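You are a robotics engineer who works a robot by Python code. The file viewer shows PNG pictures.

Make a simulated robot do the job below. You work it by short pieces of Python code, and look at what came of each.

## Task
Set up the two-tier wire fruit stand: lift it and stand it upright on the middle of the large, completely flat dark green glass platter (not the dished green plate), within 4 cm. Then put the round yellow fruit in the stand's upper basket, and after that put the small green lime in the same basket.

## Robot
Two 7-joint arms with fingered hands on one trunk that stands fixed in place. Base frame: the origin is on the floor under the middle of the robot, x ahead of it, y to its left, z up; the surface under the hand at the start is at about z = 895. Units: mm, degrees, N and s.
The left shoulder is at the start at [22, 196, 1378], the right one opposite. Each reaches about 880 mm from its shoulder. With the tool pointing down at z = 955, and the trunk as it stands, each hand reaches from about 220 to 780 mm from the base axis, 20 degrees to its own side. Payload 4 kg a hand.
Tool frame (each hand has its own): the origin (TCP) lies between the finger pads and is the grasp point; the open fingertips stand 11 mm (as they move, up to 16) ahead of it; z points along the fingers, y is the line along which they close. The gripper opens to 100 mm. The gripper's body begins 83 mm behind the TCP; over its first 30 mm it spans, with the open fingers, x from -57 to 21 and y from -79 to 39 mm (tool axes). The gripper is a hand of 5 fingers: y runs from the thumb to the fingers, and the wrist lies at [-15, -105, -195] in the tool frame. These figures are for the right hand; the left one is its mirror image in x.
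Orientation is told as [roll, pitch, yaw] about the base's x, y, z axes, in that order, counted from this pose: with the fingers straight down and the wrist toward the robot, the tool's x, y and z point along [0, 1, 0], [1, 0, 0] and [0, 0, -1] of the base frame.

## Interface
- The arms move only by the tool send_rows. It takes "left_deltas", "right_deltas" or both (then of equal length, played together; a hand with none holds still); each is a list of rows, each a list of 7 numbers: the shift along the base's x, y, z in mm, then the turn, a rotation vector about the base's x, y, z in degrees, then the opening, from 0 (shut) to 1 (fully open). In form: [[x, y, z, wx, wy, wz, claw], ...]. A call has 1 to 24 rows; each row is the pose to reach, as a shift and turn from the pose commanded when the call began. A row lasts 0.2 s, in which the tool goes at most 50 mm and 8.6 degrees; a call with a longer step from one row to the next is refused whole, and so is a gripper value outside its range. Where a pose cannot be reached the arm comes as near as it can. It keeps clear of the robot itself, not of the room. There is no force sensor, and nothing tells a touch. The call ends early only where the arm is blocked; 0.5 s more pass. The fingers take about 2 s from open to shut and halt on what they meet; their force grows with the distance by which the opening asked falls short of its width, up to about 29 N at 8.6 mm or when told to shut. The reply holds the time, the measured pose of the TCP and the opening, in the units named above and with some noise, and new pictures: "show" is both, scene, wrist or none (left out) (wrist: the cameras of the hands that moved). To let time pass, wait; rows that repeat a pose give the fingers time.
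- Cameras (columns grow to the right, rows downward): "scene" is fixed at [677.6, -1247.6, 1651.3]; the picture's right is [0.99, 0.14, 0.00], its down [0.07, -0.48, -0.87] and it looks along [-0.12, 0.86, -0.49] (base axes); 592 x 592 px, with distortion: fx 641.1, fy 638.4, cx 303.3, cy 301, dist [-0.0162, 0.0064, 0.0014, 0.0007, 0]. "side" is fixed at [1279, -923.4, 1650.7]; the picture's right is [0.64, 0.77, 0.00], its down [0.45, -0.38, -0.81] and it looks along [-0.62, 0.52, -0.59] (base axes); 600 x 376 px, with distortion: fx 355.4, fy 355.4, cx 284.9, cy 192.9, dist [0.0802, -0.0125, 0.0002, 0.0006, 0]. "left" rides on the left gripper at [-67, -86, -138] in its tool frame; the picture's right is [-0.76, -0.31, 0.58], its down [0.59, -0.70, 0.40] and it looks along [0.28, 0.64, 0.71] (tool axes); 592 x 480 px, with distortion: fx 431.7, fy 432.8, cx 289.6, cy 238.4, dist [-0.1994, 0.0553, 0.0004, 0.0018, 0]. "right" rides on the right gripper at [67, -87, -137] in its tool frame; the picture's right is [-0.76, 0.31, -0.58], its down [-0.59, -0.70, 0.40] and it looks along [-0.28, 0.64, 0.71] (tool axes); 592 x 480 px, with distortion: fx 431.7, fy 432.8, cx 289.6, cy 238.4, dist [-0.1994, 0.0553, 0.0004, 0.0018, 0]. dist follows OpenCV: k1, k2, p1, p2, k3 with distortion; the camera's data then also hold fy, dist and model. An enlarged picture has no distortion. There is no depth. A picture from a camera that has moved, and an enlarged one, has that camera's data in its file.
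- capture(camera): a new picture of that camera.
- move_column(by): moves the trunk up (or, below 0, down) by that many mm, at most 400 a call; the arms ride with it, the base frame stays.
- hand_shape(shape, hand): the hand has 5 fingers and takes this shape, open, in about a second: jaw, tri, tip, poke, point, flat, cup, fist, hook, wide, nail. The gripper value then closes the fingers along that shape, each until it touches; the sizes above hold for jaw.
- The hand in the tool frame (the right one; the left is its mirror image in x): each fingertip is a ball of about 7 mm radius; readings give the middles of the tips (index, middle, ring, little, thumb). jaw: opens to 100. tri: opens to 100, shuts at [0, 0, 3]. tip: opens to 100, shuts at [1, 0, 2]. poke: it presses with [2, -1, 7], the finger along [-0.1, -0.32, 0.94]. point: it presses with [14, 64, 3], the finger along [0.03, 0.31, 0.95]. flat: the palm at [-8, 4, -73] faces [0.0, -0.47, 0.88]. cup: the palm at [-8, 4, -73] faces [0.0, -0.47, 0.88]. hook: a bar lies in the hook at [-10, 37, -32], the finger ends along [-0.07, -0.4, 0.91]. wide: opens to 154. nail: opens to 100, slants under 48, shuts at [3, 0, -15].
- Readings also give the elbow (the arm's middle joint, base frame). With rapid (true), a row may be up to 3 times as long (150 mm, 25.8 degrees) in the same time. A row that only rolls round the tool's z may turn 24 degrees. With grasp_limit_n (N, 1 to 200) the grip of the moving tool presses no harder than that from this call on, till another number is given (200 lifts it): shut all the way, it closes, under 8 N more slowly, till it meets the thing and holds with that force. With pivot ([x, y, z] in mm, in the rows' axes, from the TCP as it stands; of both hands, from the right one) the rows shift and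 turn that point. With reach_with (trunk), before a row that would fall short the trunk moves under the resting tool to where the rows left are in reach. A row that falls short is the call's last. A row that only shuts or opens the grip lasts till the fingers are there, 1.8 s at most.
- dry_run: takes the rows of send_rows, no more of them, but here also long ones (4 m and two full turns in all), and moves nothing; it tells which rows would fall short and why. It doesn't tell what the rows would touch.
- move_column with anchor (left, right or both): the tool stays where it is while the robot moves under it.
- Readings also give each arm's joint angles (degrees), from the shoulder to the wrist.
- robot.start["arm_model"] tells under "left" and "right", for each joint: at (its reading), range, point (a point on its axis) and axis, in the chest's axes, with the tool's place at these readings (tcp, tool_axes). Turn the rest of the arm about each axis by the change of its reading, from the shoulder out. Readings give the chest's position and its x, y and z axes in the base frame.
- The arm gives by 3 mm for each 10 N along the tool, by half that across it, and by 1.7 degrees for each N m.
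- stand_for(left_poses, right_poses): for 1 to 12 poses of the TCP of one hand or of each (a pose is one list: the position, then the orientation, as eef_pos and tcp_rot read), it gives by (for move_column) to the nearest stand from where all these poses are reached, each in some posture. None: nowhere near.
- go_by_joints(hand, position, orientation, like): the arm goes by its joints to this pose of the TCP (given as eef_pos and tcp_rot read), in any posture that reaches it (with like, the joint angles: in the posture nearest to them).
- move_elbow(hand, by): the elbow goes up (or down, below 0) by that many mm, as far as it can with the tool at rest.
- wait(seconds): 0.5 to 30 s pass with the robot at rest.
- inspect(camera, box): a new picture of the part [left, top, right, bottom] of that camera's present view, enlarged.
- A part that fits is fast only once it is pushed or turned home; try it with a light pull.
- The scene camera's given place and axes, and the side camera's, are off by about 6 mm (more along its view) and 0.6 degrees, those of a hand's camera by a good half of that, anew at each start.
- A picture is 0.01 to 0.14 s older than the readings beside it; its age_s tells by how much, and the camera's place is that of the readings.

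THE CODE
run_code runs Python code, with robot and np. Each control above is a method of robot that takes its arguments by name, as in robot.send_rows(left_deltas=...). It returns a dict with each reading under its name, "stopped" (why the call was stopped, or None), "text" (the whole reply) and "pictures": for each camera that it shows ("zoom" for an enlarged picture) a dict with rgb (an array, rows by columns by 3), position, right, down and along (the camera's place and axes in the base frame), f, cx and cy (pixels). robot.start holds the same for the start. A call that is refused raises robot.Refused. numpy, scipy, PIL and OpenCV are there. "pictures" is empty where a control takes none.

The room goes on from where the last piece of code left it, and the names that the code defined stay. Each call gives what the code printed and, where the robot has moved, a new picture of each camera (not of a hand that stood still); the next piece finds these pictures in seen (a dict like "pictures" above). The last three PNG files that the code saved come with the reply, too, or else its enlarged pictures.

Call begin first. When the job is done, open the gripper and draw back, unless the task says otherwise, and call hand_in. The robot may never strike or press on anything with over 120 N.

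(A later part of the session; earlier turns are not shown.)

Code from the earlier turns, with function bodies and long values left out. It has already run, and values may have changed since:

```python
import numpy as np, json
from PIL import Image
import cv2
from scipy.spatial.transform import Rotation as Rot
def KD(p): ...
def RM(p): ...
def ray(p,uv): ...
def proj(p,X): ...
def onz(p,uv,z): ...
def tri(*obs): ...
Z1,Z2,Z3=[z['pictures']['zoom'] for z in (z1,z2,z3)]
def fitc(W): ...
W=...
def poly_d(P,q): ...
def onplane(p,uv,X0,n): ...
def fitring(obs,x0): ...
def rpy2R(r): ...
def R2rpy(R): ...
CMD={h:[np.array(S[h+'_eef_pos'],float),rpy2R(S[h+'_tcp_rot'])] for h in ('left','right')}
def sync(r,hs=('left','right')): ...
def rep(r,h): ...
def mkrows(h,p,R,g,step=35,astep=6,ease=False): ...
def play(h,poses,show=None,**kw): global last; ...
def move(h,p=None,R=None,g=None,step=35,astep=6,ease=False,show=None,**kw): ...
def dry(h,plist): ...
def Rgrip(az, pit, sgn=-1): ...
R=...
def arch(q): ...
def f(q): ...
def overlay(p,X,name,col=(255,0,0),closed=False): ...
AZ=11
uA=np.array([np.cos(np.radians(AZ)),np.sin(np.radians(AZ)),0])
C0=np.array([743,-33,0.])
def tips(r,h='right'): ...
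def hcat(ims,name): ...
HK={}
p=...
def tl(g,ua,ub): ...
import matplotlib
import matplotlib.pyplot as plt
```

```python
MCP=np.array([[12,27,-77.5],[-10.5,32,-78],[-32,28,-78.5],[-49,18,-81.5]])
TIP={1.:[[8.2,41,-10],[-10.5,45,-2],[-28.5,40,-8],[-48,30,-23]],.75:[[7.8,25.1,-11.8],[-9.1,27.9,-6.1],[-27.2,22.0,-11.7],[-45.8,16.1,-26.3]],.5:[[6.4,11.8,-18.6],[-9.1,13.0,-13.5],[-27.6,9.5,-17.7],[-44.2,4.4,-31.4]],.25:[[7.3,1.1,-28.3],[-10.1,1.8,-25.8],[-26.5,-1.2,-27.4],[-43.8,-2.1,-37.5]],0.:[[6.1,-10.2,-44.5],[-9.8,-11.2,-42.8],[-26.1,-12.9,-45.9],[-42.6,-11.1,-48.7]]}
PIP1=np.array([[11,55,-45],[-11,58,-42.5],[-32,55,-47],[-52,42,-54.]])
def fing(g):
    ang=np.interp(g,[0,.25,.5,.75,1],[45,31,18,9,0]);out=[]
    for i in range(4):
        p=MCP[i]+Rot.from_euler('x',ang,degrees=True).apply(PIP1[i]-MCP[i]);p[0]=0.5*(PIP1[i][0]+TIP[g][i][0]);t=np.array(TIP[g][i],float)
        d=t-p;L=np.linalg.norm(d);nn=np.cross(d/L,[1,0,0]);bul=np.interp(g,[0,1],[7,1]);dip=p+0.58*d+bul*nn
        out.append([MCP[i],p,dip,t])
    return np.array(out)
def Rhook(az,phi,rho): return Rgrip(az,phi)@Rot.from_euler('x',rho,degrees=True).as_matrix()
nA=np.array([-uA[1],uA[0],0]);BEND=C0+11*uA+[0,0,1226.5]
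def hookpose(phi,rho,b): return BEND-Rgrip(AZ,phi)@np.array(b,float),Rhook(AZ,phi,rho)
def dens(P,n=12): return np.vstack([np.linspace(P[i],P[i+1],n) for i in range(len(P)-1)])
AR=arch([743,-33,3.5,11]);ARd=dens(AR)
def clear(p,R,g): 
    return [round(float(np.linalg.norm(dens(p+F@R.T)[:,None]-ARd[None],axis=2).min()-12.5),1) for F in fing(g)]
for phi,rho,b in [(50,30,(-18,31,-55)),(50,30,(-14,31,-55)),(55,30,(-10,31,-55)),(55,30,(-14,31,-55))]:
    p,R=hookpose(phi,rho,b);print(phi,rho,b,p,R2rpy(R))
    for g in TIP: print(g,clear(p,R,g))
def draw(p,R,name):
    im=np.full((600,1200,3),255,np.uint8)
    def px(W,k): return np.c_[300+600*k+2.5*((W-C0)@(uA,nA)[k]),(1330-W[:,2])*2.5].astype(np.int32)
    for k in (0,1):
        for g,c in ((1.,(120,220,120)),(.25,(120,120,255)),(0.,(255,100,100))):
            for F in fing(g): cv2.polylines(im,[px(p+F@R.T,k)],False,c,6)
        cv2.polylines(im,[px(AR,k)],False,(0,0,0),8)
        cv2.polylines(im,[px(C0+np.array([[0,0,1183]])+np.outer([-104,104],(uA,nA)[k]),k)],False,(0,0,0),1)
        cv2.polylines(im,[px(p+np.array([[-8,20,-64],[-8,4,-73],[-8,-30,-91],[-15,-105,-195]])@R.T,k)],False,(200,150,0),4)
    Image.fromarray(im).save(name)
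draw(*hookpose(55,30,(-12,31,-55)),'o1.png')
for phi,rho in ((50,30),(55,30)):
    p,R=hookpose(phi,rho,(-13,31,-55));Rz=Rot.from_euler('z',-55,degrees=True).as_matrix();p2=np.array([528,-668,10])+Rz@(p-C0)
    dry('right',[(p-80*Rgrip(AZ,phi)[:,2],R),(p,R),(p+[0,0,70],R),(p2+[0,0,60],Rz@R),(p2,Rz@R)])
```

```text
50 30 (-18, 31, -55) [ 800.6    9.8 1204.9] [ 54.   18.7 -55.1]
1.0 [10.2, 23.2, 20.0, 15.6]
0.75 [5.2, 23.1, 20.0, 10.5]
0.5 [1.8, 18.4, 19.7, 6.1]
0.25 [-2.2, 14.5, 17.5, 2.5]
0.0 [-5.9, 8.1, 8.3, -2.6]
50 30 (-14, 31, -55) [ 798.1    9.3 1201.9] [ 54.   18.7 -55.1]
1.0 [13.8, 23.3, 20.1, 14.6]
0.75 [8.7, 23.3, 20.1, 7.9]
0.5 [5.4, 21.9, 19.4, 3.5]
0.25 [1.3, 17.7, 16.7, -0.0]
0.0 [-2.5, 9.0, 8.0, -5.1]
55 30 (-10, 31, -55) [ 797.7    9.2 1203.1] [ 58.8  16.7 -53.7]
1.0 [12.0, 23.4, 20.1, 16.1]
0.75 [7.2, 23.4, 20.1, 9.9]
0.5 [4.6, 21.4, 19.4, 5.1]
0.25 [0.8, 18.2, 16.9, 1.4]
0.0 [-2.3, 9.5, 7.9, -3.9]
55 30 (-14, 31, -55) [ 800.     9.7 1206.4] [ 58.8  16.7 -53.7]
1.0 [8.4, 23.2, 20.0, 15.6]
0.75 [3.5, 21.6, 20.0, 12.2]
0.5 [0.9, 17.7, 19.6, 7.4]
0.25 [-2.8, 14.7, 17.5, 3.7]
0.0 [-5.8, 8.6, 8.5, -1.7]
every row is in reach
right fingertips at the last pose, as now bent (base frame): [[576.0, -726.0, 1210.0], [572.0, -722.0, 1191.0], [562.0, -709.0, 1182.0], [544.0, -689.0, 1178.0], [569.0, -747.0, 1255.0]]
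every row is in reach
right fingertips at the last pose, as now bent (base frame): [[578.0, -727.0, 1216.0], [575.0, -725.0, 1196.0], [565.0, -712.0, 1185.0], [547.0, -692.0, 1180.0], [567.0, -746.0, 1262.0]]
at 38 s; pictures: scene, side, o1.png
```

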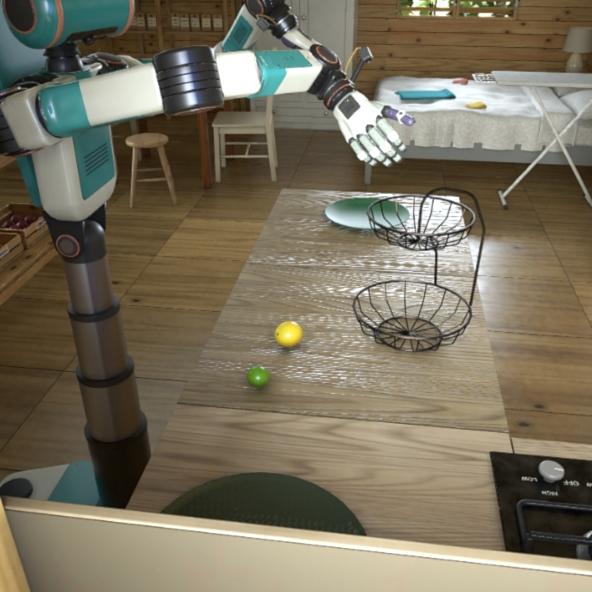

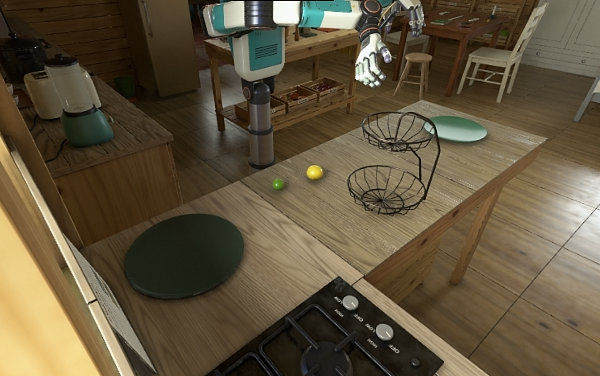

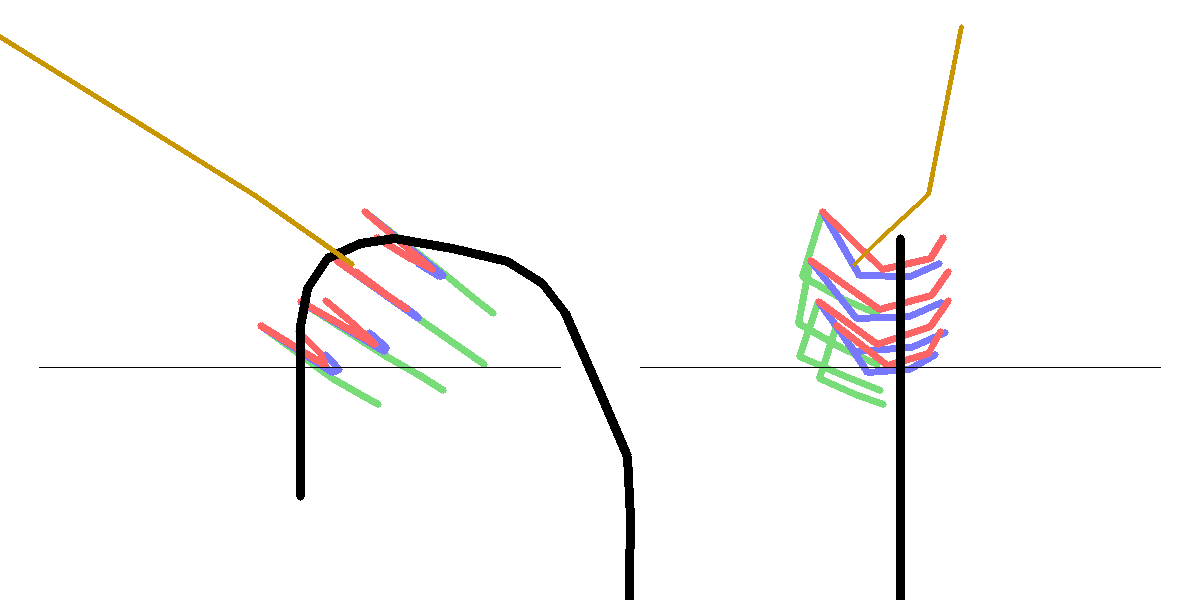

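```python
PHI=52;Rg=Rgrip(AZ,PHI)
PH,RH=hookpose(PHI,30,(-12,31,-57))
r=move('right',PH-130*Rg[:,2]+12*Rg[:,1]+[0,0,10],RH,step=20,astep=5)
r=move('right',PH-45*Rg[:,2]+12*Rg[:,1],RH,step=15)
def look3():
    a=robot.inspect(camera='scene',box=[360,140,500,280])['pictures']['zoom']
    b=robot.inspect(camera='side',box=[345,80,465,160])['pictures']['zoom']
    return a,b
a,b=look3()
```

```text
right t 40.1 pos [702.3, -21.5, 1292.1] rot [56.1, 17.7, -54.8] open 39.8 q [99.2, 26.5, -96.4, 87.7, 48.9, -64.3, 156.1] elb [338.4, -322.3, 1423.2] stopped None
right t 42.0 pos [768.2, -8.3, 1230.3] rot [56.0, 17.8, -54.8] open 39.8 q [91.5, 17.2, -97.0, 66.9, 46.8, -53.7, 150.5] elb [357.3, -270.0, 1386.3] stopped None
at 42 s; pictures: scene, right, side, 077_zoom.png, 078_zoom.png
```

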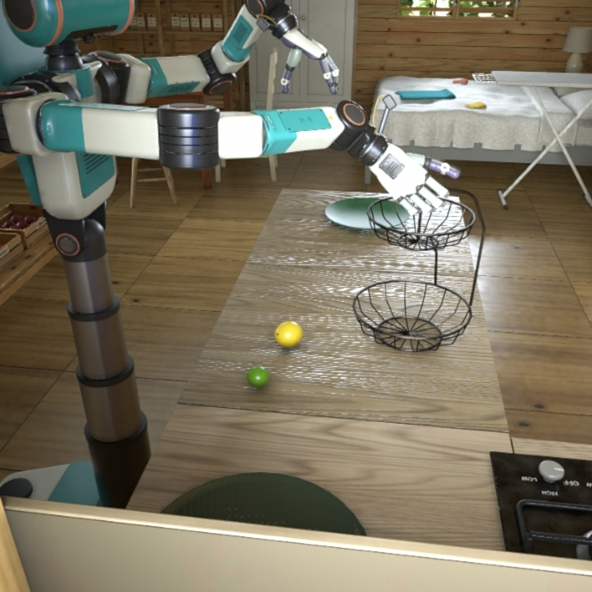

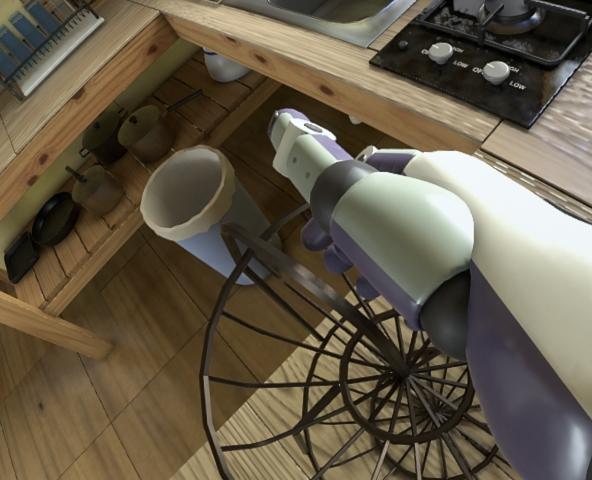

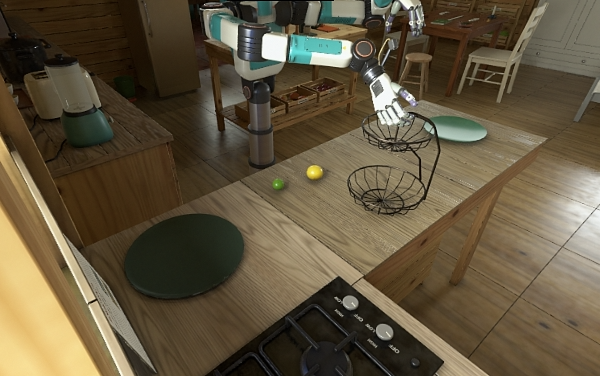

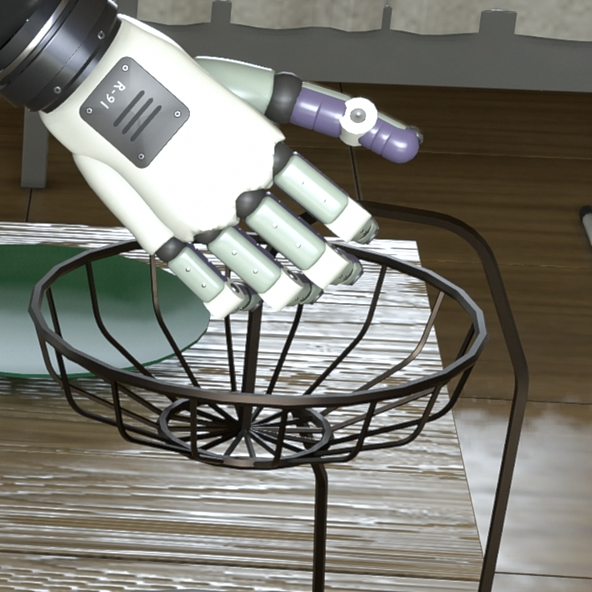

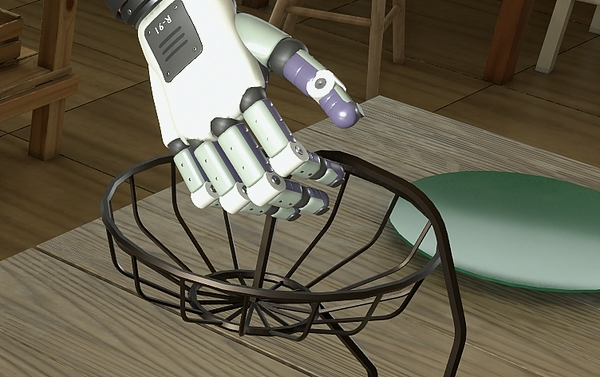

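```python
overlay(seen['right'],AR,'o1.png')
r=move('right',PH+12*Rg[:,1],RH,step=10)
r=move('right',PH,RH,step=5)
r=play('right',[(PH,RH,0.75),(PH,RH,0.5)]);print(r['right_fingertips'])
a,b=look3()
Image.fromarray(a['rgb']).save('o2.png');Image.fromarray(b['rgb']).save('o3.png')
```

```text
right t 43.5 pos [802.4, -0.8, 1201.2] rot [56.1, 17.8, -54.8] open 39.8 q [89.9, 10.0, -99.6, 51.6, 51.5, -46.3, 144.9] elb [365.2, -229.0, 1366.4] stopped None
right t 44.5 pos [799.5, 9.5, 1201.3] rot [55.9, 17.9, -54.8] open 39.8 q [89.7, 8.8, -99.3, 51.1, 50.9, -47.0, 145.5] elb [364.8, -220.5, 1365.5] stopped None
right t 46.2 pos [800.0, 9.6, 1201.7] rot [55.9, 17.9, -54.8] open 20.4 q [89.7, 8.7, -99.3, 50.9, 51.1, -46.9, 145.3] elb [366.0, -219.0, 1363.2] stopped None
[[7.1, 11.4, -19.1], [-9.5, 12.1, -13.4], [-27.6, 10.2, -17.7], [-44.3, 7.0, -28.8], [43.9, 50.2, -40.2]]
at 46 s; pictures: scene, right, side, o1.png, o2.png, o3.png
```

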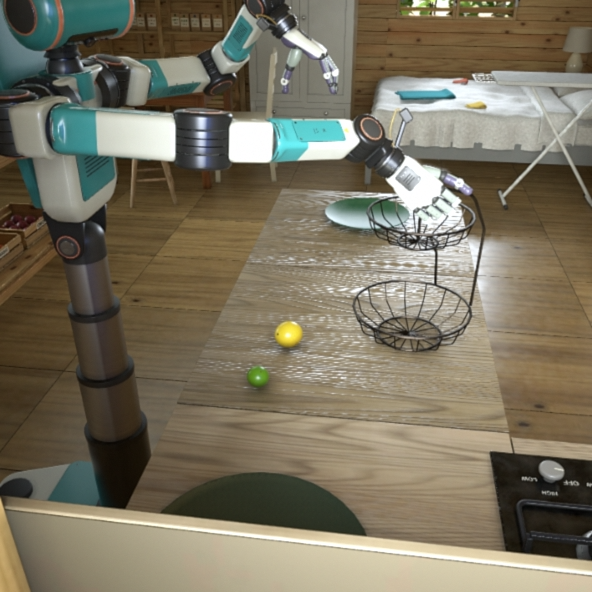

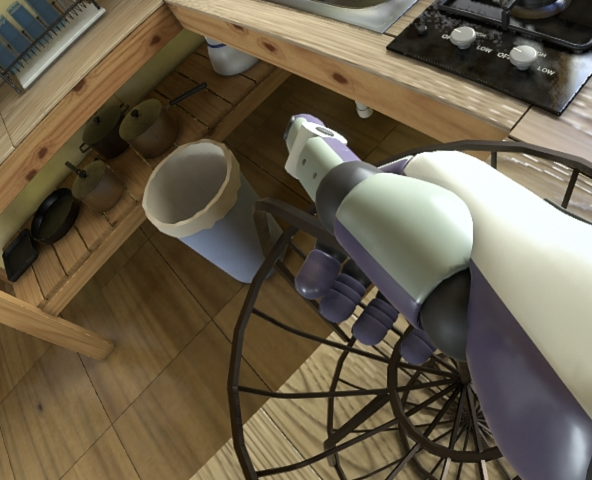

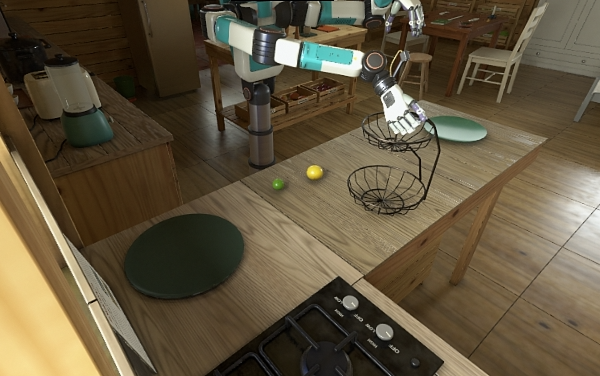

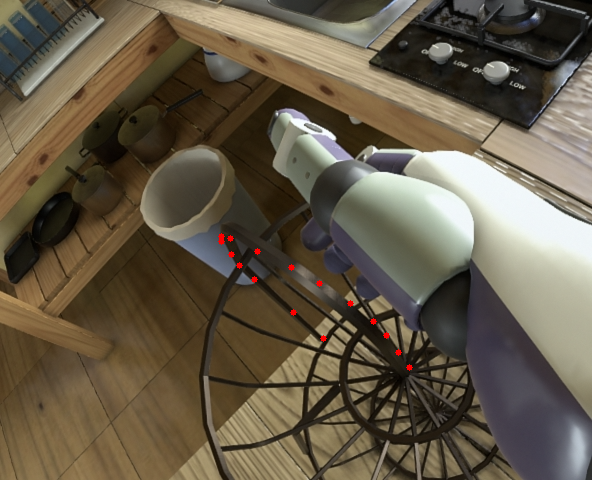

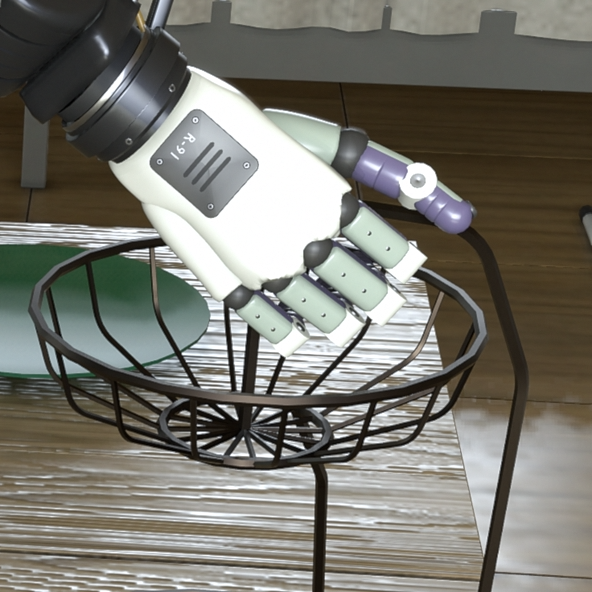

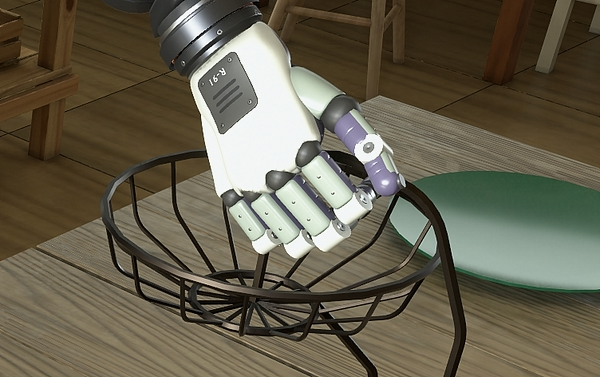

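```python
r=play('right',[(PH,RH,0.25),(PH,RH,0.25)]);print(r['right_fingertips'])
r=play('right',[(PH,RH,0.0),(PH,RH,0.0),(PH,RH,0.0)]);print(r['right_fingertips'])
ze=robot.inspect(camera='right',box=[220,160,520,420])
ZB1=robot.inspect(camera='scene',box=[335,150,515,370])['pictures']['zoom']
zf=robot.inspect(camera='side',box=[330,95,460,225])
```

```text
right t 47.9 pos [799.3, 9.5, 1201.6] rot [56.0, 17.8, -54.7] open 11.6 q [89.8, 9.0, -99.3, 51.4, 50.8, -47.0, 145.6] elb [365.3, -218.3, 1363.7] stopped None
[[7.2, 1.7, -25.6], [-9.3, 3.2, -21.7], [-25.8, -0.5, -27.2], [-42.9, -1.2, -35.9], [43.4, 50.1, -40.4]]
right t 49.2 pos [799.2, 9.6, 1201.1] rot [56.0, 17.8, -54.7] open 5.6 q [89.7, 9.0, -99.3, 51.4, 50.9, -47.0, 145.6] elb [365.3, -218.3, 1363.7] stopped None
[[7.1, -4.7, -37.9], [-10.8, -3.8, -34.5], [-26.2, -7.3, -37.5], [-42.8, -4.5, -39.0], [39.2, 52.4, -41.3]]
at 49 s; pictures: scene, right, side, 088_zoom.png, 089_zoom.png, 090_zoom.png
```

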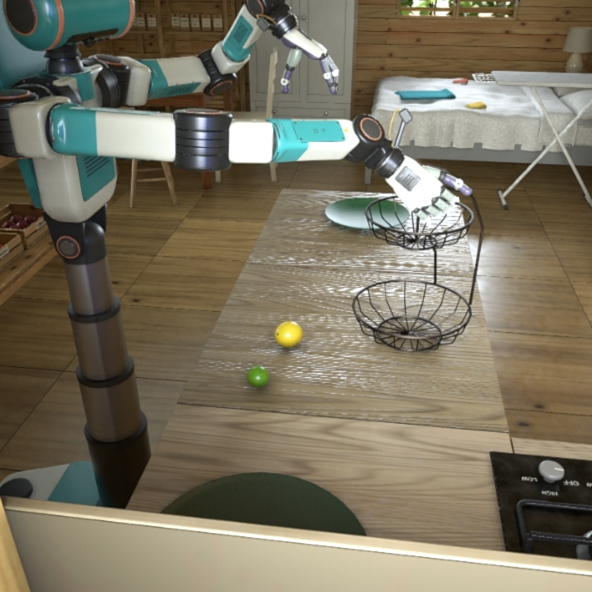

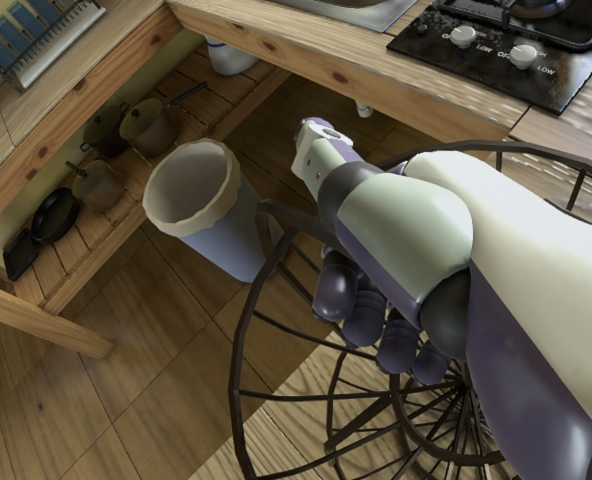

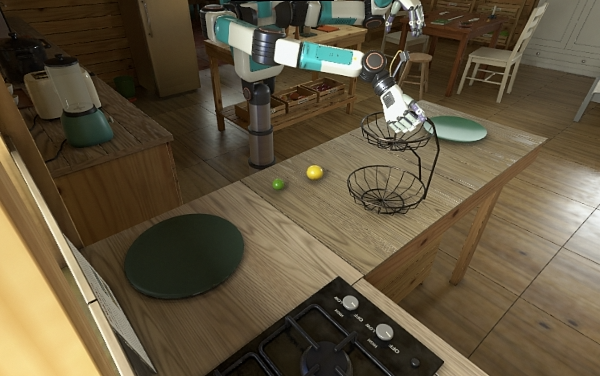

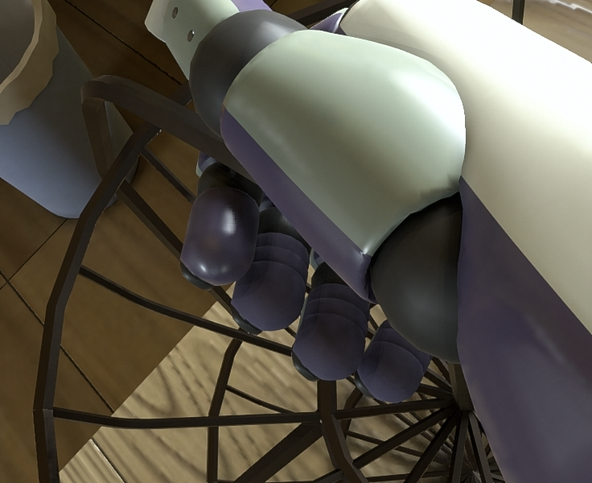

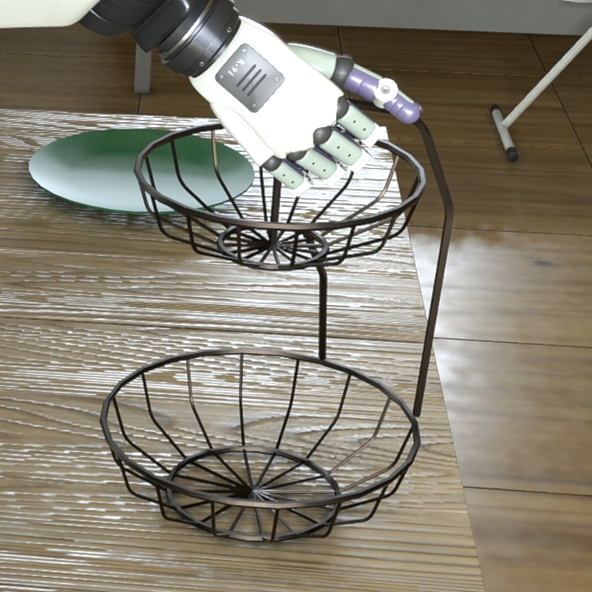

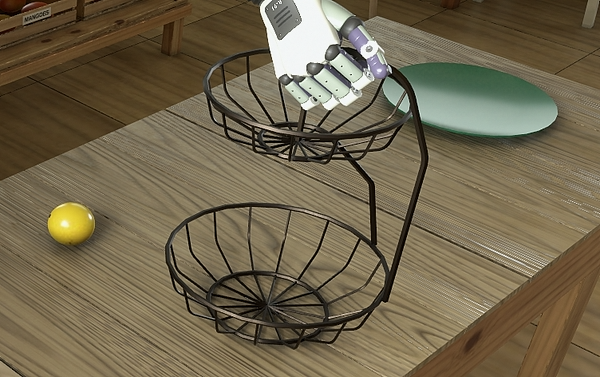

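```python
r=move('right',PH+[0,0,20],step=3);print(r['right_fingertips'])
ze=robot.inspect(camera='right',box=[220,160,520,420])
ZB1=robot.inspect(camera='scene',box=[335,150,515,370])['pictures']['zoom']
zf=robot.inspect(camera='side',box=[330,95,460,225])
```

```text
right t 51.1 pos [800.7, 10.5, 1219.5] rot [56.1, 18.0, -54.8] open 1.0 q [91.0, 9.2, -98.0, 52.0, 51.9, -48.5, 144.4] elb [365.7, -220.1, 1372.8] stopped None
[[7.1, -10.1, -44.8], [-9.6, -13.2, -45.1], [-26.9, -13.6, -47.2], [-41.9, -8.4, -46.1], [38.4, 52.4, -42.4]]
at 51 s; pictures: scene, right, side, 093_zoom.png, 094_zoom.png, 095_zoom.png
```

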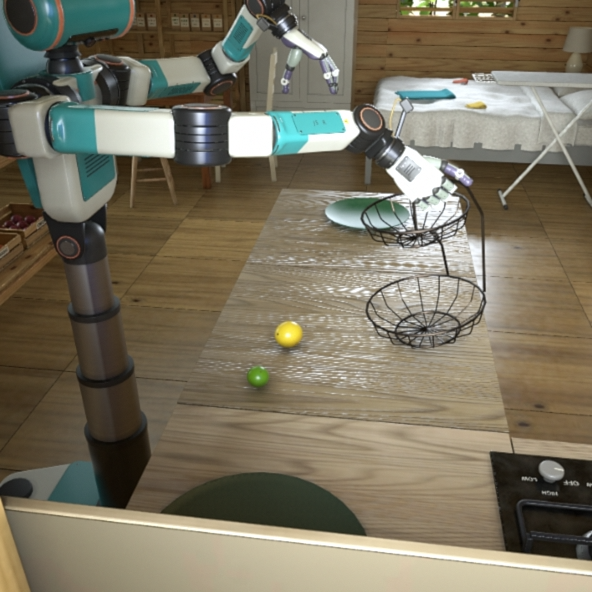

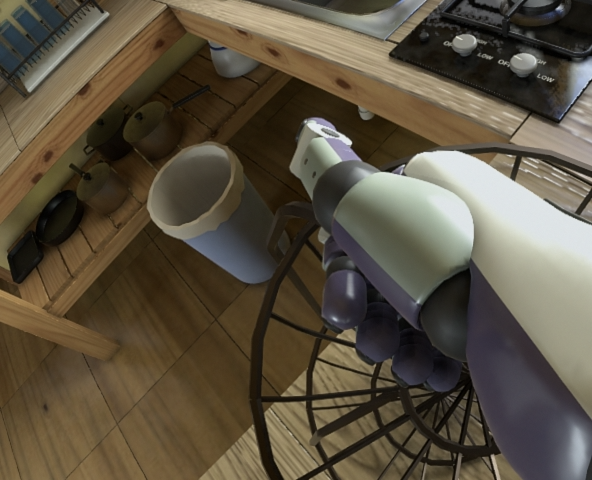

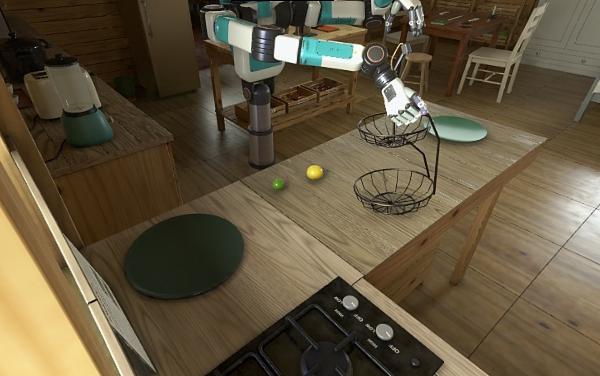

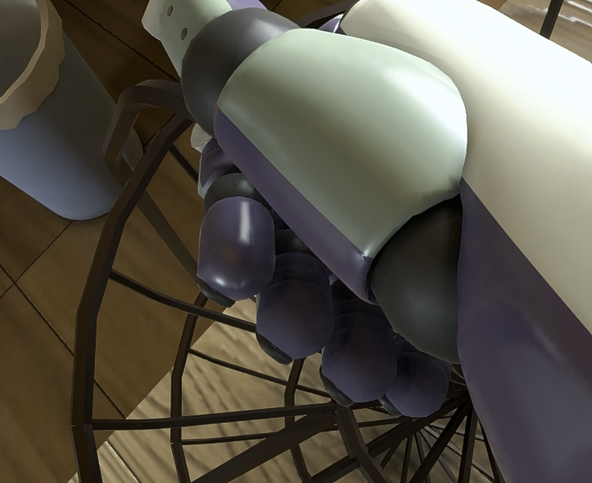

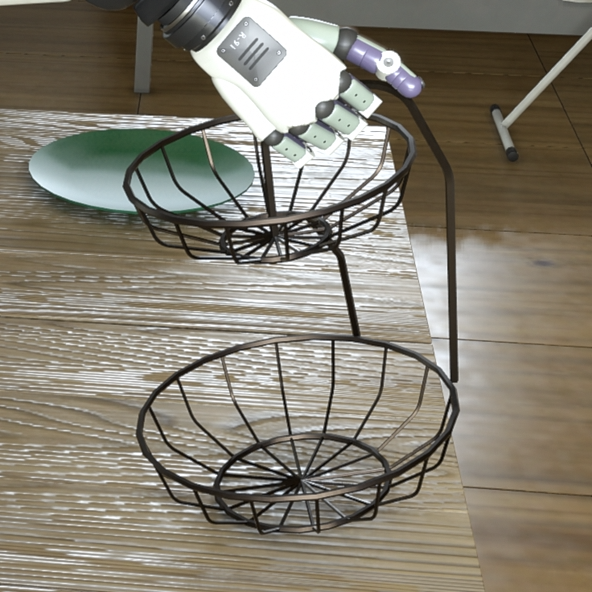

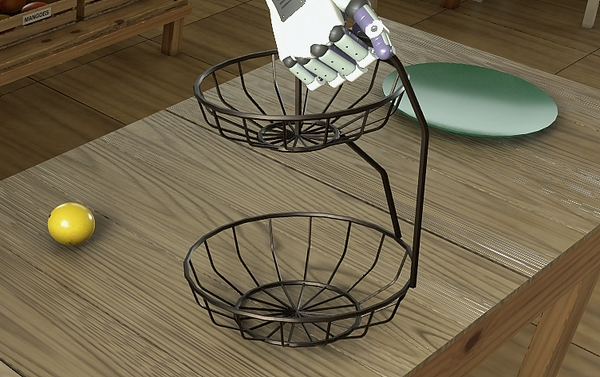

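```python
r=move('right',PH+[0,0,75],step=6,ease=True);print(r['right_fingertips'])
r=robot.wait(seconds=1.5);rep(r,'right')
ZB2=robot.inspect(camera='scene',box=[335,130,525,360])['pictures']['zoom']
ZB3=robot.inspect(camera='side',box=[330,85,470,220])['pictures']['zoom']
```

```text
right t 54.6 pos [800.2, 10.2, 1274.1] rot [56.2, 18.0, -54.7] open 0.0 q [96.0, 9.5, -96.7, 52.4, 56.9, -51.9, 140.4] elb [363.1, -222.1, 1403.3] stopped None
[[7.4, -17.2, -56.0], [-10.9, -21.1, -61.6], [-25.4, -24.4, -68.7], [-42.0, -16.3, -56.6], [38.4, 52.4, -42.4]]
right t 56.1 pos [800.1, 10.3, 1274.0] rot [56.2, 18.0, -54.7] open 0.0 q [96.0, 9.5, -96.7, 52.5, 56.9, -51.9, 140.4] elb [363.1, -222.1, 1403.3] stopped None
at 56 s; pictures: scene, right, side, 099_zoom.png, 100_zoom.png
```

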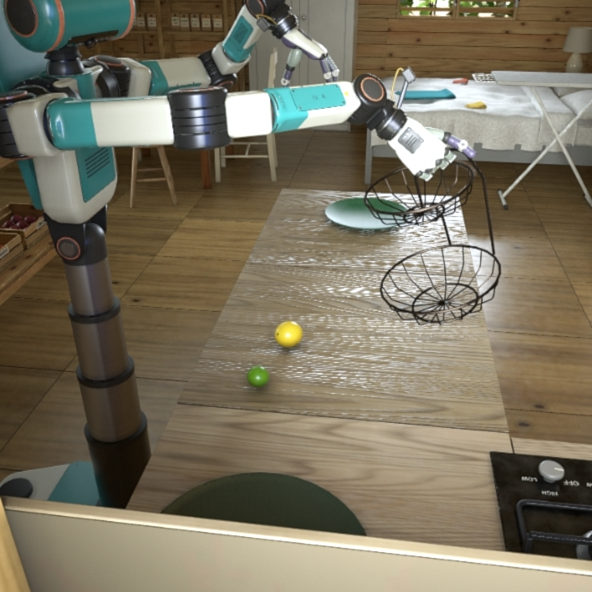

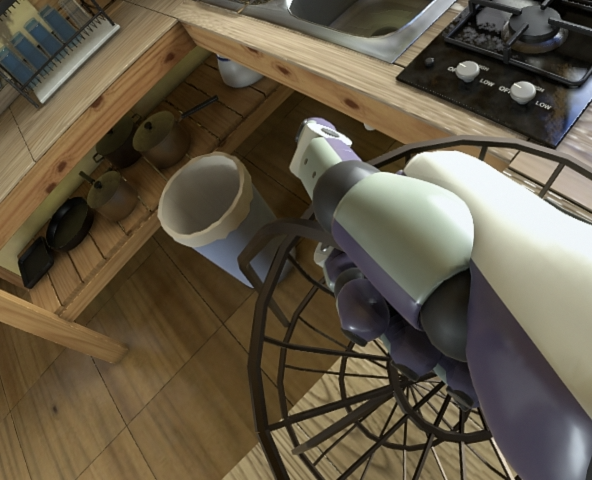

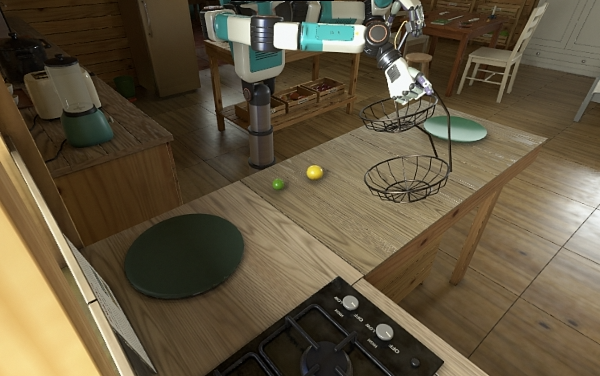

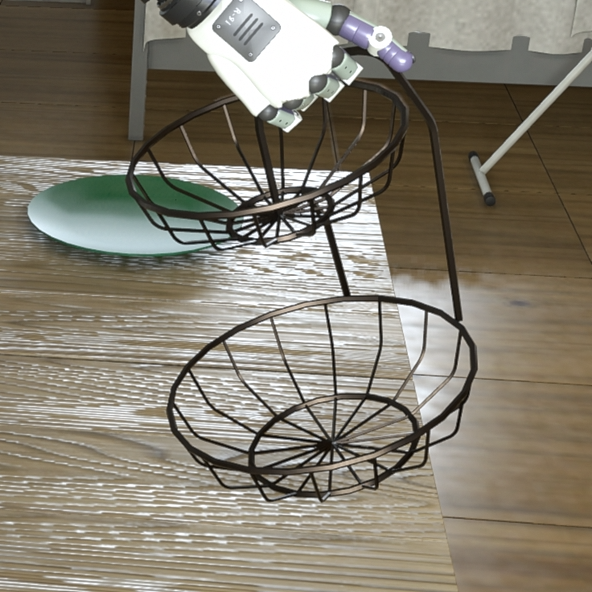

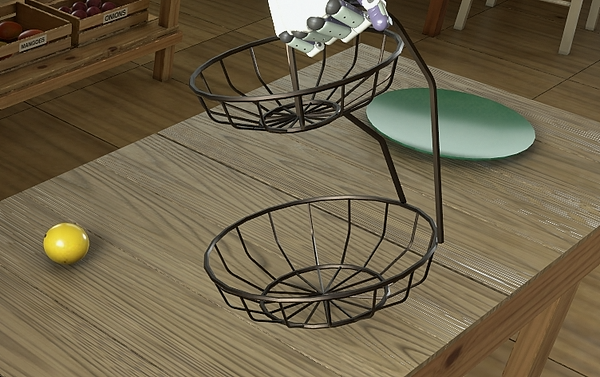

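```python
LM0=[((249,484),(267,304)),((274,211),(298,139)),((430,400),(386,303)),((468,180),(427,163)),((326,336),(374,245))]
X0=np.array([tri((Z1,a),(Z2,b))[0] for a,b in LM0]);print(X0)
def kabsch(A,B):
    ca,cb=A.mean(0),B.mean(0);R,_=Rot.align_vectors(B-cb,A-ca);R=R.as_matrix();t=cb-R@ca;return R,t,np.linalg.norm(A@R.T+t-B,axis=1)
LM=[((331,445),(322,296)),((277,213),(301,115)),((458,318),(440,242)),((433,127),(433,85)),((346,294),(404,202))]
X1=np.array([tri((ZB2,a),(ZB3,b))[0] for a,b in LM]);print(X1)
Rs,ts,e=kabsch(X0,X1);print(e,Rot.from_matrix(Rs).as_rotvec(degrees=True),np.round(Rs[:,2],3).tolist(),'tilt',np.degrees(np.arccos(Rs[2,2])))
B0=np.array([743,-33,895.]);print('base',Rs@B0+ts,'COM',Rs@(C0+18*uA+4*nA+[0,0,1049])+ts,'apex',Rs@(C0+38*uA+[0,0,1234])+ts)
print(r['right_fingertips'],tips(r))
```

```text
[[ 740.   -30.   898.4]
 [ 739.2  -33.4 1121.9]
 [ 867.3   -1.8  962.8]
 [ 870.    -6.2 1140.5]
 [ 794.8   85.4  964.8]]
[[ 809.1  -11.9  969. ]
 [ 744.4  -28.7 1180.7]
 [ 903.5   29.9 1073.6]
 [ 858.2    9.4 1242.9]
 [ 818.6  108.1 1055.2]]
[2.8 4.7 2.8 3.3 3.6] [  3.6 -17.3   8.9] [-0.291, -0.086, 0.953] tilt 17.68630020142251
base [812.5 -11.9 968.1] COM [ 782.3  -15.4 1120.2] apex [ 747.7  -28.5 1302.6]
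[[7.4, -17.2, -56.0], [-10.9, -21.1, -61.6], [-25.4, -24.4, -68.7], [-41.1, -18.2, -60.1], [38.4, 52.4, -42.4]] [[ 762.7  -10.3 1314.8]
 [ 746.3  -12.8 1304.5]
 [ 731.6  -16.2 1297.8]
 [ 730.5  -17.5 1278.9]
 [ 827.5  -52.4 1310.6]]
at 56 s; pictures: none, as the robot has not moved
```

```python
def RZ(a): return Rot.from_euler('z',a,degrees=True).as_matrix()
def level(v):
    ax=np.cross(v,[0,0,1.]);s=np.linalg.norm(ax);return Rot.from_rotvec(ax/s*np.arctan2(s,v[2])).as_matrix()
def sethold(Rs,ts):
    global HB,HR
    p,R=CMD['right'];HB=R.T@(Rs@B0+ts-p);HR=level(Rs[:,2])@R
sethold(Rs,ts)
def holdpose(base,psi):
    R=RZ(psi)@HR;return np.array(base,float)-R@HB,R
WP=[((700,-60,985),-10),((670,-280,985),-25),((605,-490,985),-42),((528,-668,985),-55),((528,-668,903),-55)]
for b,ps in WP: p,R=holdpose(b,ps);print(p,R2rpy(R))
d=dry('right',[holdpose(b,ps) for b,ps in WP])
```

```text
[ 783.9  -26.2 1280.2] [ 37.8  22.8 -70.9]
[ 759.8 -269.  1280.2] [ 37.8  22.8 -85.9]
[ 694.1 -505.8 1280.2] [  37.8   22.8 -102.9]
[ 611.3 -703.4 1280.2] [  37.8   22.8 -115.9]
[ 611.3 -703.4 1198.2] [  37.8   22.8 -115.9]
every row is in reach
right fingertips at the last pose, as now bent (base frame): [[584.0, -693.0, 1250.0], [571.0, -680.0, 1246.0], [557.0, -669.0, 1244.0], [553.0, -665.0, 1226.0], [585.0, -768.0, 1231.0]]
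at 56 s; pictures: scene, side
```

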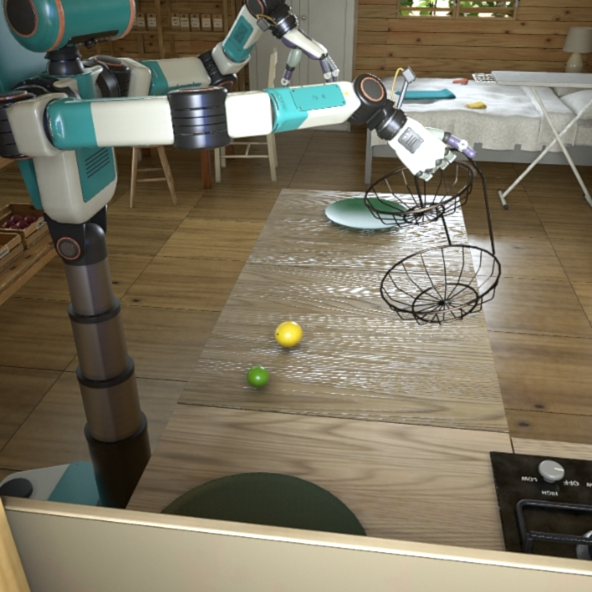

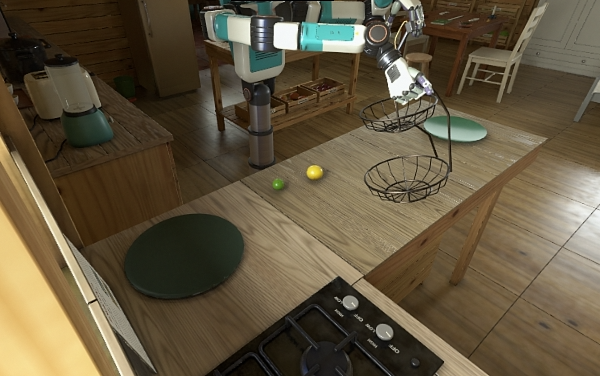

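```python
p,R=holdpose((700,-60,975),-10)
r=move('right',p,R,step=10,astep=2,ease=True);print(r['right_fingertips'])
ZB2=robot.inspect(camera='scene',box=[305,130,495,360])['pictures']['zoom']
ZB3=robot.inspect(camera='side',box=[310,70,450,205])['pictures']['zoom']
```

```text
right t 59.8 pos [783.8, -25.2, 1268.1] rot [37.8, 22.7, -70.9] open 0.0 q [97.8, 1.3, -92.4, 33.7, 69.8, -70.4, 126.5] elb [366.6, -172.7, 1413.9] stopped None
[[6.8, -16.5, -57.9], [-10.9, -21.1, -61.6], [-25.4, -24.4, -68.7], [-41.1, -20.8, -68.1], [38.4, 52.4, -42.4]]
at 60 s; pictures: scene, right, side, 105_zoom.png, 106_zoom.png
```

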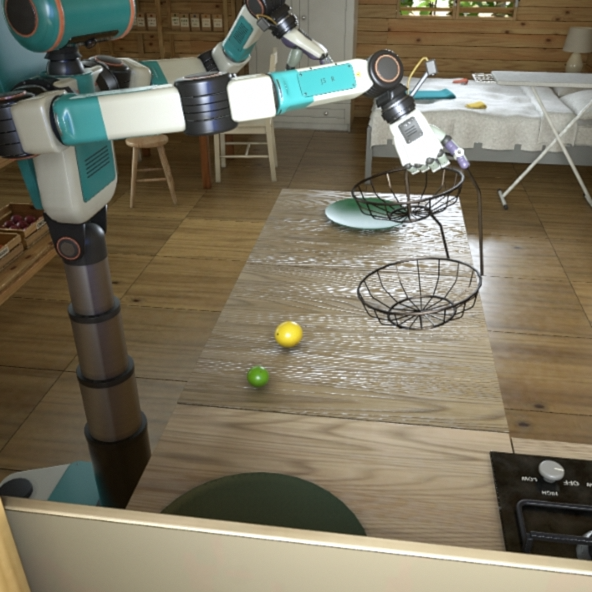

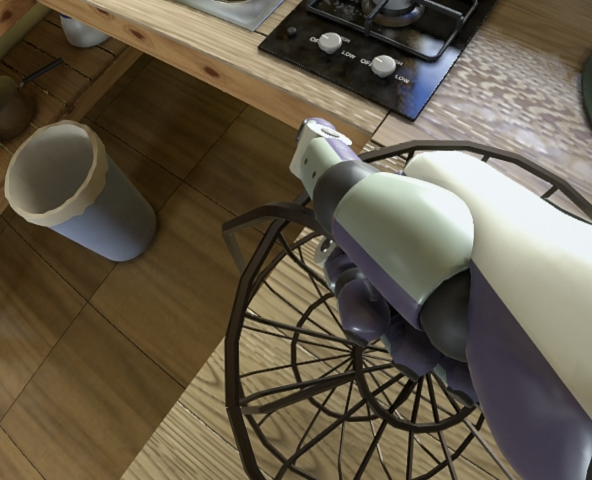

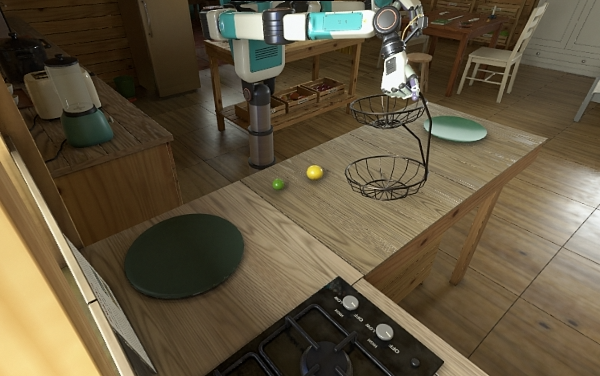

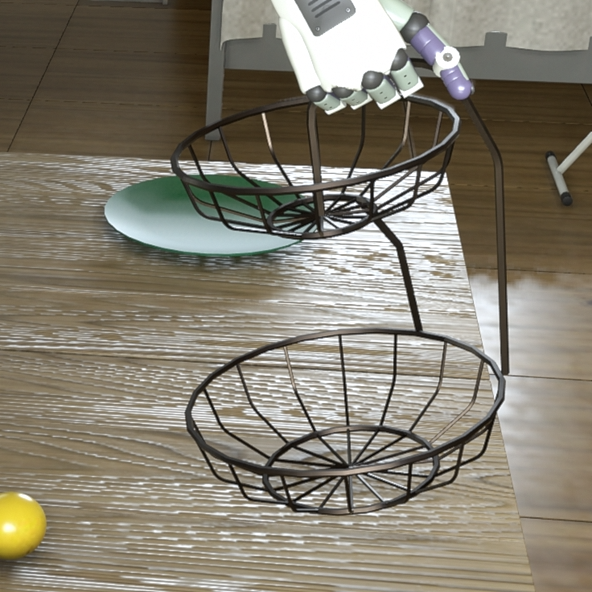

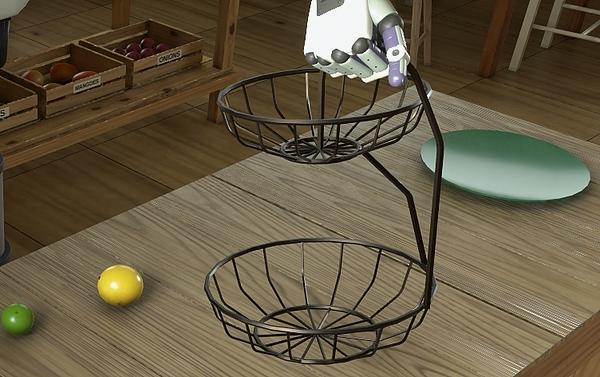

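```python
def est(A,B,LM,idx=None):
    idx=list(range(5)) if idx is None else idx
    X1=np.array([tri((A,a),(B,b))[0] for a,b in LM]);Rs,ts,e=kabsch(X0[idx],X1)
    print('res',e,'axis',np.round(Rs[:,2],3).tolist(),'tilt',np.degrees(np.arccos(Rs[2,2])),'az',np.degrees(np.arctan2(*(Rs@uA)[1::-1])))
    print('base',Rs@B0+ts,'COM',Rs@(C0+18*uA+4*nA+[0,0,1049])+ts,'apex',Rs@(C0+38*uA+[0,0,1234])+ts)
    return Rs,ts
Rs,ts=est(ZB2,ZB3,[((348,468),(317,333)),((321,215),(319,150)),((505,372),(427,307)),((498,160),(440,140)),((419,330),(424,264))])
def intool(Rs,ts,r):
    return (AR@Rs.T+ts-np.array(r['right_eef_pos']))@rpy2R(r['right_tcp_rot'])
print(intool(Rs,ts,r)[:11])
```

```text
res [3.2 3.4 1.5 5.1 2.6] axis [-0.188, 0.003, 0.982] tilt 10.861937683551506 az 3.7189249003570546
base [762.3 -61.4 968.6] COM [ 750.6  -55.8 1123.2] apex [ 735.6  -58.  1308.7]
[[-93.7  36.9  -0. ]
 [-78.9  20.7 -29.8]
 [-66.5   7.1 -54.8]
 [-57.8   1.1 -65.8]
 [-45.6  -2.8 -72.5]
 [-31.3  -3.3 -72.6]
 [-17.7  -1.8 -69.1]
 [  1.8   3.8 -57.5]
 [ 19.9   9.7 -45.5]
 [ 29.2  16.  -33.1]
 [ 32.6  22.7 -20.2]]
at 60 s; pictures: none, as the robot has not moved
```

```python
PC=np.array([528,-668,905.])
def plan(Rs,ts,psi,frac=1.0):
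    # returns hand poses: touching on the low edge, and level
    p,R=CMD['right'];v=Rs[:,2];L=level(v);base=Rs@B0+ts
    lowdir=np.array([v[0],v[1],0]);lowdir/=np.linalg.norm(lowdir)
    edge=base+L.T@lowdir*66
    Z=RZ(psi);E=PC+Z@lowdir*66
    return (E+Z@(p-edge),Z@R),(E+Z@L@(p-edge),Z@L@R),E
for psi in (-35,-45,-55,-65):
    a,b,E=plan(Rs,ts,psi);w=b[0]+b[1]@np.array([-15,-105,-195.])
    print(psi,a[0],b[0],R2rpy(b[1]),'wrist d',np.linalg.norm(w-[22,-196,1378]))
    d=dry('right',[(np.array([700,-400,1280.]),RZ(psi/2)@CMD['right'][1]),(a[0]+[0,0,60],a[1]),a,b])
p,R=CMD['right'];print(np.linalg.norm(p+R@np.array([-15,-105,-195.])-[22,-196,1390]))
```

```text
-35 [ 565.  -650.9 1219. ] [ 611.7 -684.6 1197.2] [  26.4   26.1 -110.6] wrist d 664.8608486376592
every row is in reach
right fingertips at the last pose, as now bent (base frame): [[591.0, -685.0, 1253.0], [576.0, -674.0, 1252.0], [561.0, -666.0, 1254.0], [549.0, -660.0, 1246.0], [602.0, -756.0, 1224.0]]
-45 [ 567.4 -657.5 1219. ] [ 607.5 -698.9 1197.2] [  26.4   26.1 -120.6] wrist d 669.9170403565508
right hand would fall short: row 4 (row 4: the arm is stretched; short by 5.0 mm and 1.0 degrees; no clear posture reaches the last pose from here; it does with the tool turned by [4.0, -30.0, -1.0] degrees about the base axes; with reach_with the robot looks for a place from which the rows are in reach)
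right fingertips at the last pose, as now bent (base frame): [[587.0, -696.0, 1253.0], [574.0, -683.0, 1252.0], [560.0, -671.0, 1254.0], [550.0, -664.0, 1246.0], [585.0, -767.0, 1224.0]]
-55 [ 568.6 -664.5 1219. ] [ 601.  -712.2 1197.2] [  26.4   26.1 -130.6] wrist d 675.6491286819512
right hand would fall short: row 4 (row 4: the arm is stretched; short by 9.0 mm and 2.0 degrees; no clear posture reaches the last pose from here; it does with the tool turned by [-1.0, -30.0, -1.0] degrees about the base axes; with reach_with the robot looks for a place from which the rows are in reach)
right fingertips at the last pose, as now bent (base frame): [[581.0, -706.0, 1253.0], [571.0, -690.0, 1252.0], [559.0, -677.0, 1254.0], [550.0, -668.0, 1246.0], [567.0, -776.0, 1224.0]]
-65 [ 568.6 -671.6 1219. ] [ 592.2 -724.2 1197.2] [  26.4   26.1 -140.6] wrist d 681.8682480860629
right hand would fall short: row 4 (row 4: the arm is stretched; short by 14.0 mm and 2.0 degrees; no clear posture reaches the last pose from here; it does with the tool turned by [-6.0, -29.0, -1.0] degrees about the base axes; with reach_with the robot looks for a place from which the rows are in reach)
right fingertips at the last pose, as now bent (base frame): [[574.0, -714.0, 1253.0], [566.0, -698.0, 1252.0], [557.0, -682.0, 1254.0], [549.0, -672.0, 1246.0], [548.0, -781.0, 1224.0]]
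648.3426372619359
at 60 s; pictures: scene, side
```

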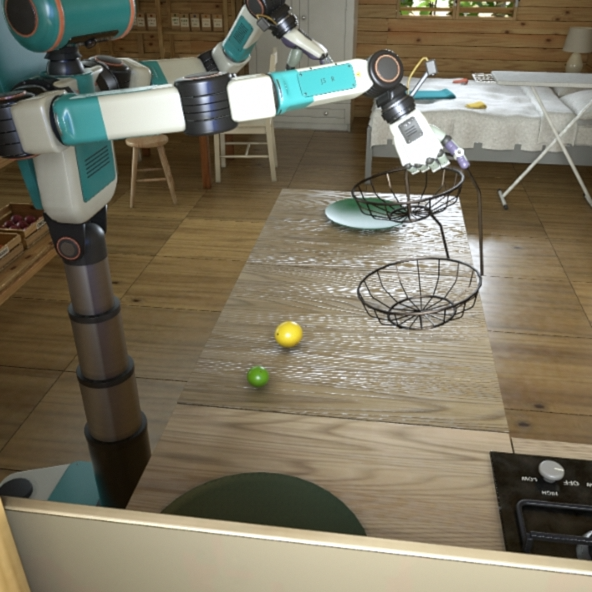

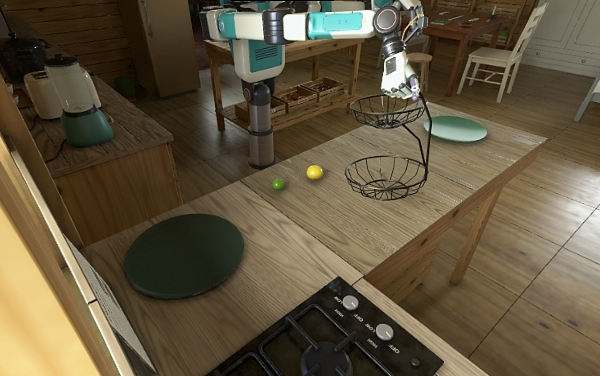

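```python
a,b,E=plan(Rs,ts,-25);print(a[0],b[0],E)
p0,Rq=CMD['right'];p1=a[0]+[0,0,55];pm=np.array([720,-380,1285.])
n=30;s=(1-np.cos(np.pi*np.arange(1,n+1)/n))/2
poses=[((1-t)**2*p0+2*t*(1-t)*pm+t*t*p1,RZ(-25*t)@Rq,0.0) for t in s]
n=24;s=(1-np.cos(np.pi*np.arange(1,n+1)/n))/2
poses=[((1-t)**2*p0+2*t*(1-t)*pm+t*t*p1,RZ(-25*t)@Rq,0.0) for t in s]
print(max(np.linalg.norm(poses[i+1][0]-poses[i][0]) for i in range(n-1)))
# two gentle legs
def leg(t0,t1,n=24):
    s=t0+(t1-t0)*(1-np.cos(np.pi*np.arange(1,n+1)/n))/2
    return [((1-t)**2*p0+2*t*(1-t)*pm+t*t*p1,RZ(-25*t)@Rq,0.0) for t in s]
r=play('right',leg(0,.5));print(r['right_fingertips'])
r=play('right',leg(.5,1));print(r['right_fingertips'])
r=robot.wait(seconds=1.5)
ZB2=robot.inspect(camera='scene',box=[150,270,410,530])['pictures']['zoom']
ZB3=robot.inspect(camera='side',box=[60,100,300,300])['pictures']['zoom']
```

```text
[ 561.4 -644.7 1219. ] [ 613.3 -669.8 1197.2] [ 468.6 -639.2  905. ]
43.125888948038046
right t 64.9 pos [697.5, -357.5, 1277.6] rot [37.6, 22.5, -83.4] open 0.0 q [102.3, 49.7, -95.4, 75.0, 68.2, -73.6, 130.8] elb [261.7, -439.0, 1418.3] stopped None
[[6.8, -16.5, -57.9], [-10.9, -21.1, -61.6], [-25.4, -24.4, -68.7], [-41.1, -20.8, -68.1], [38.4, 52.4, -42.4]]
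right t 70.6 pos [562.0, -643.4, 1274.5] rot [37.8, 22.7, -96.0] open 0.0 q [100.6, 77.0, -90.2, 70.8, 69.8, -69.9, 110.9] elb [128.7, -524.1, 1395.5] stopped None
[[6.8, -16.5, -57.9], [-10.9, -21.1, -61.6], [-25.4, -24.4, -68.7], [-41.1, -20.8, -68.1], [38.4, 52.4, -42.4]]
at 72 s; pictures: scene, right, side, 116_zoom.png, 117_zoom.png
```

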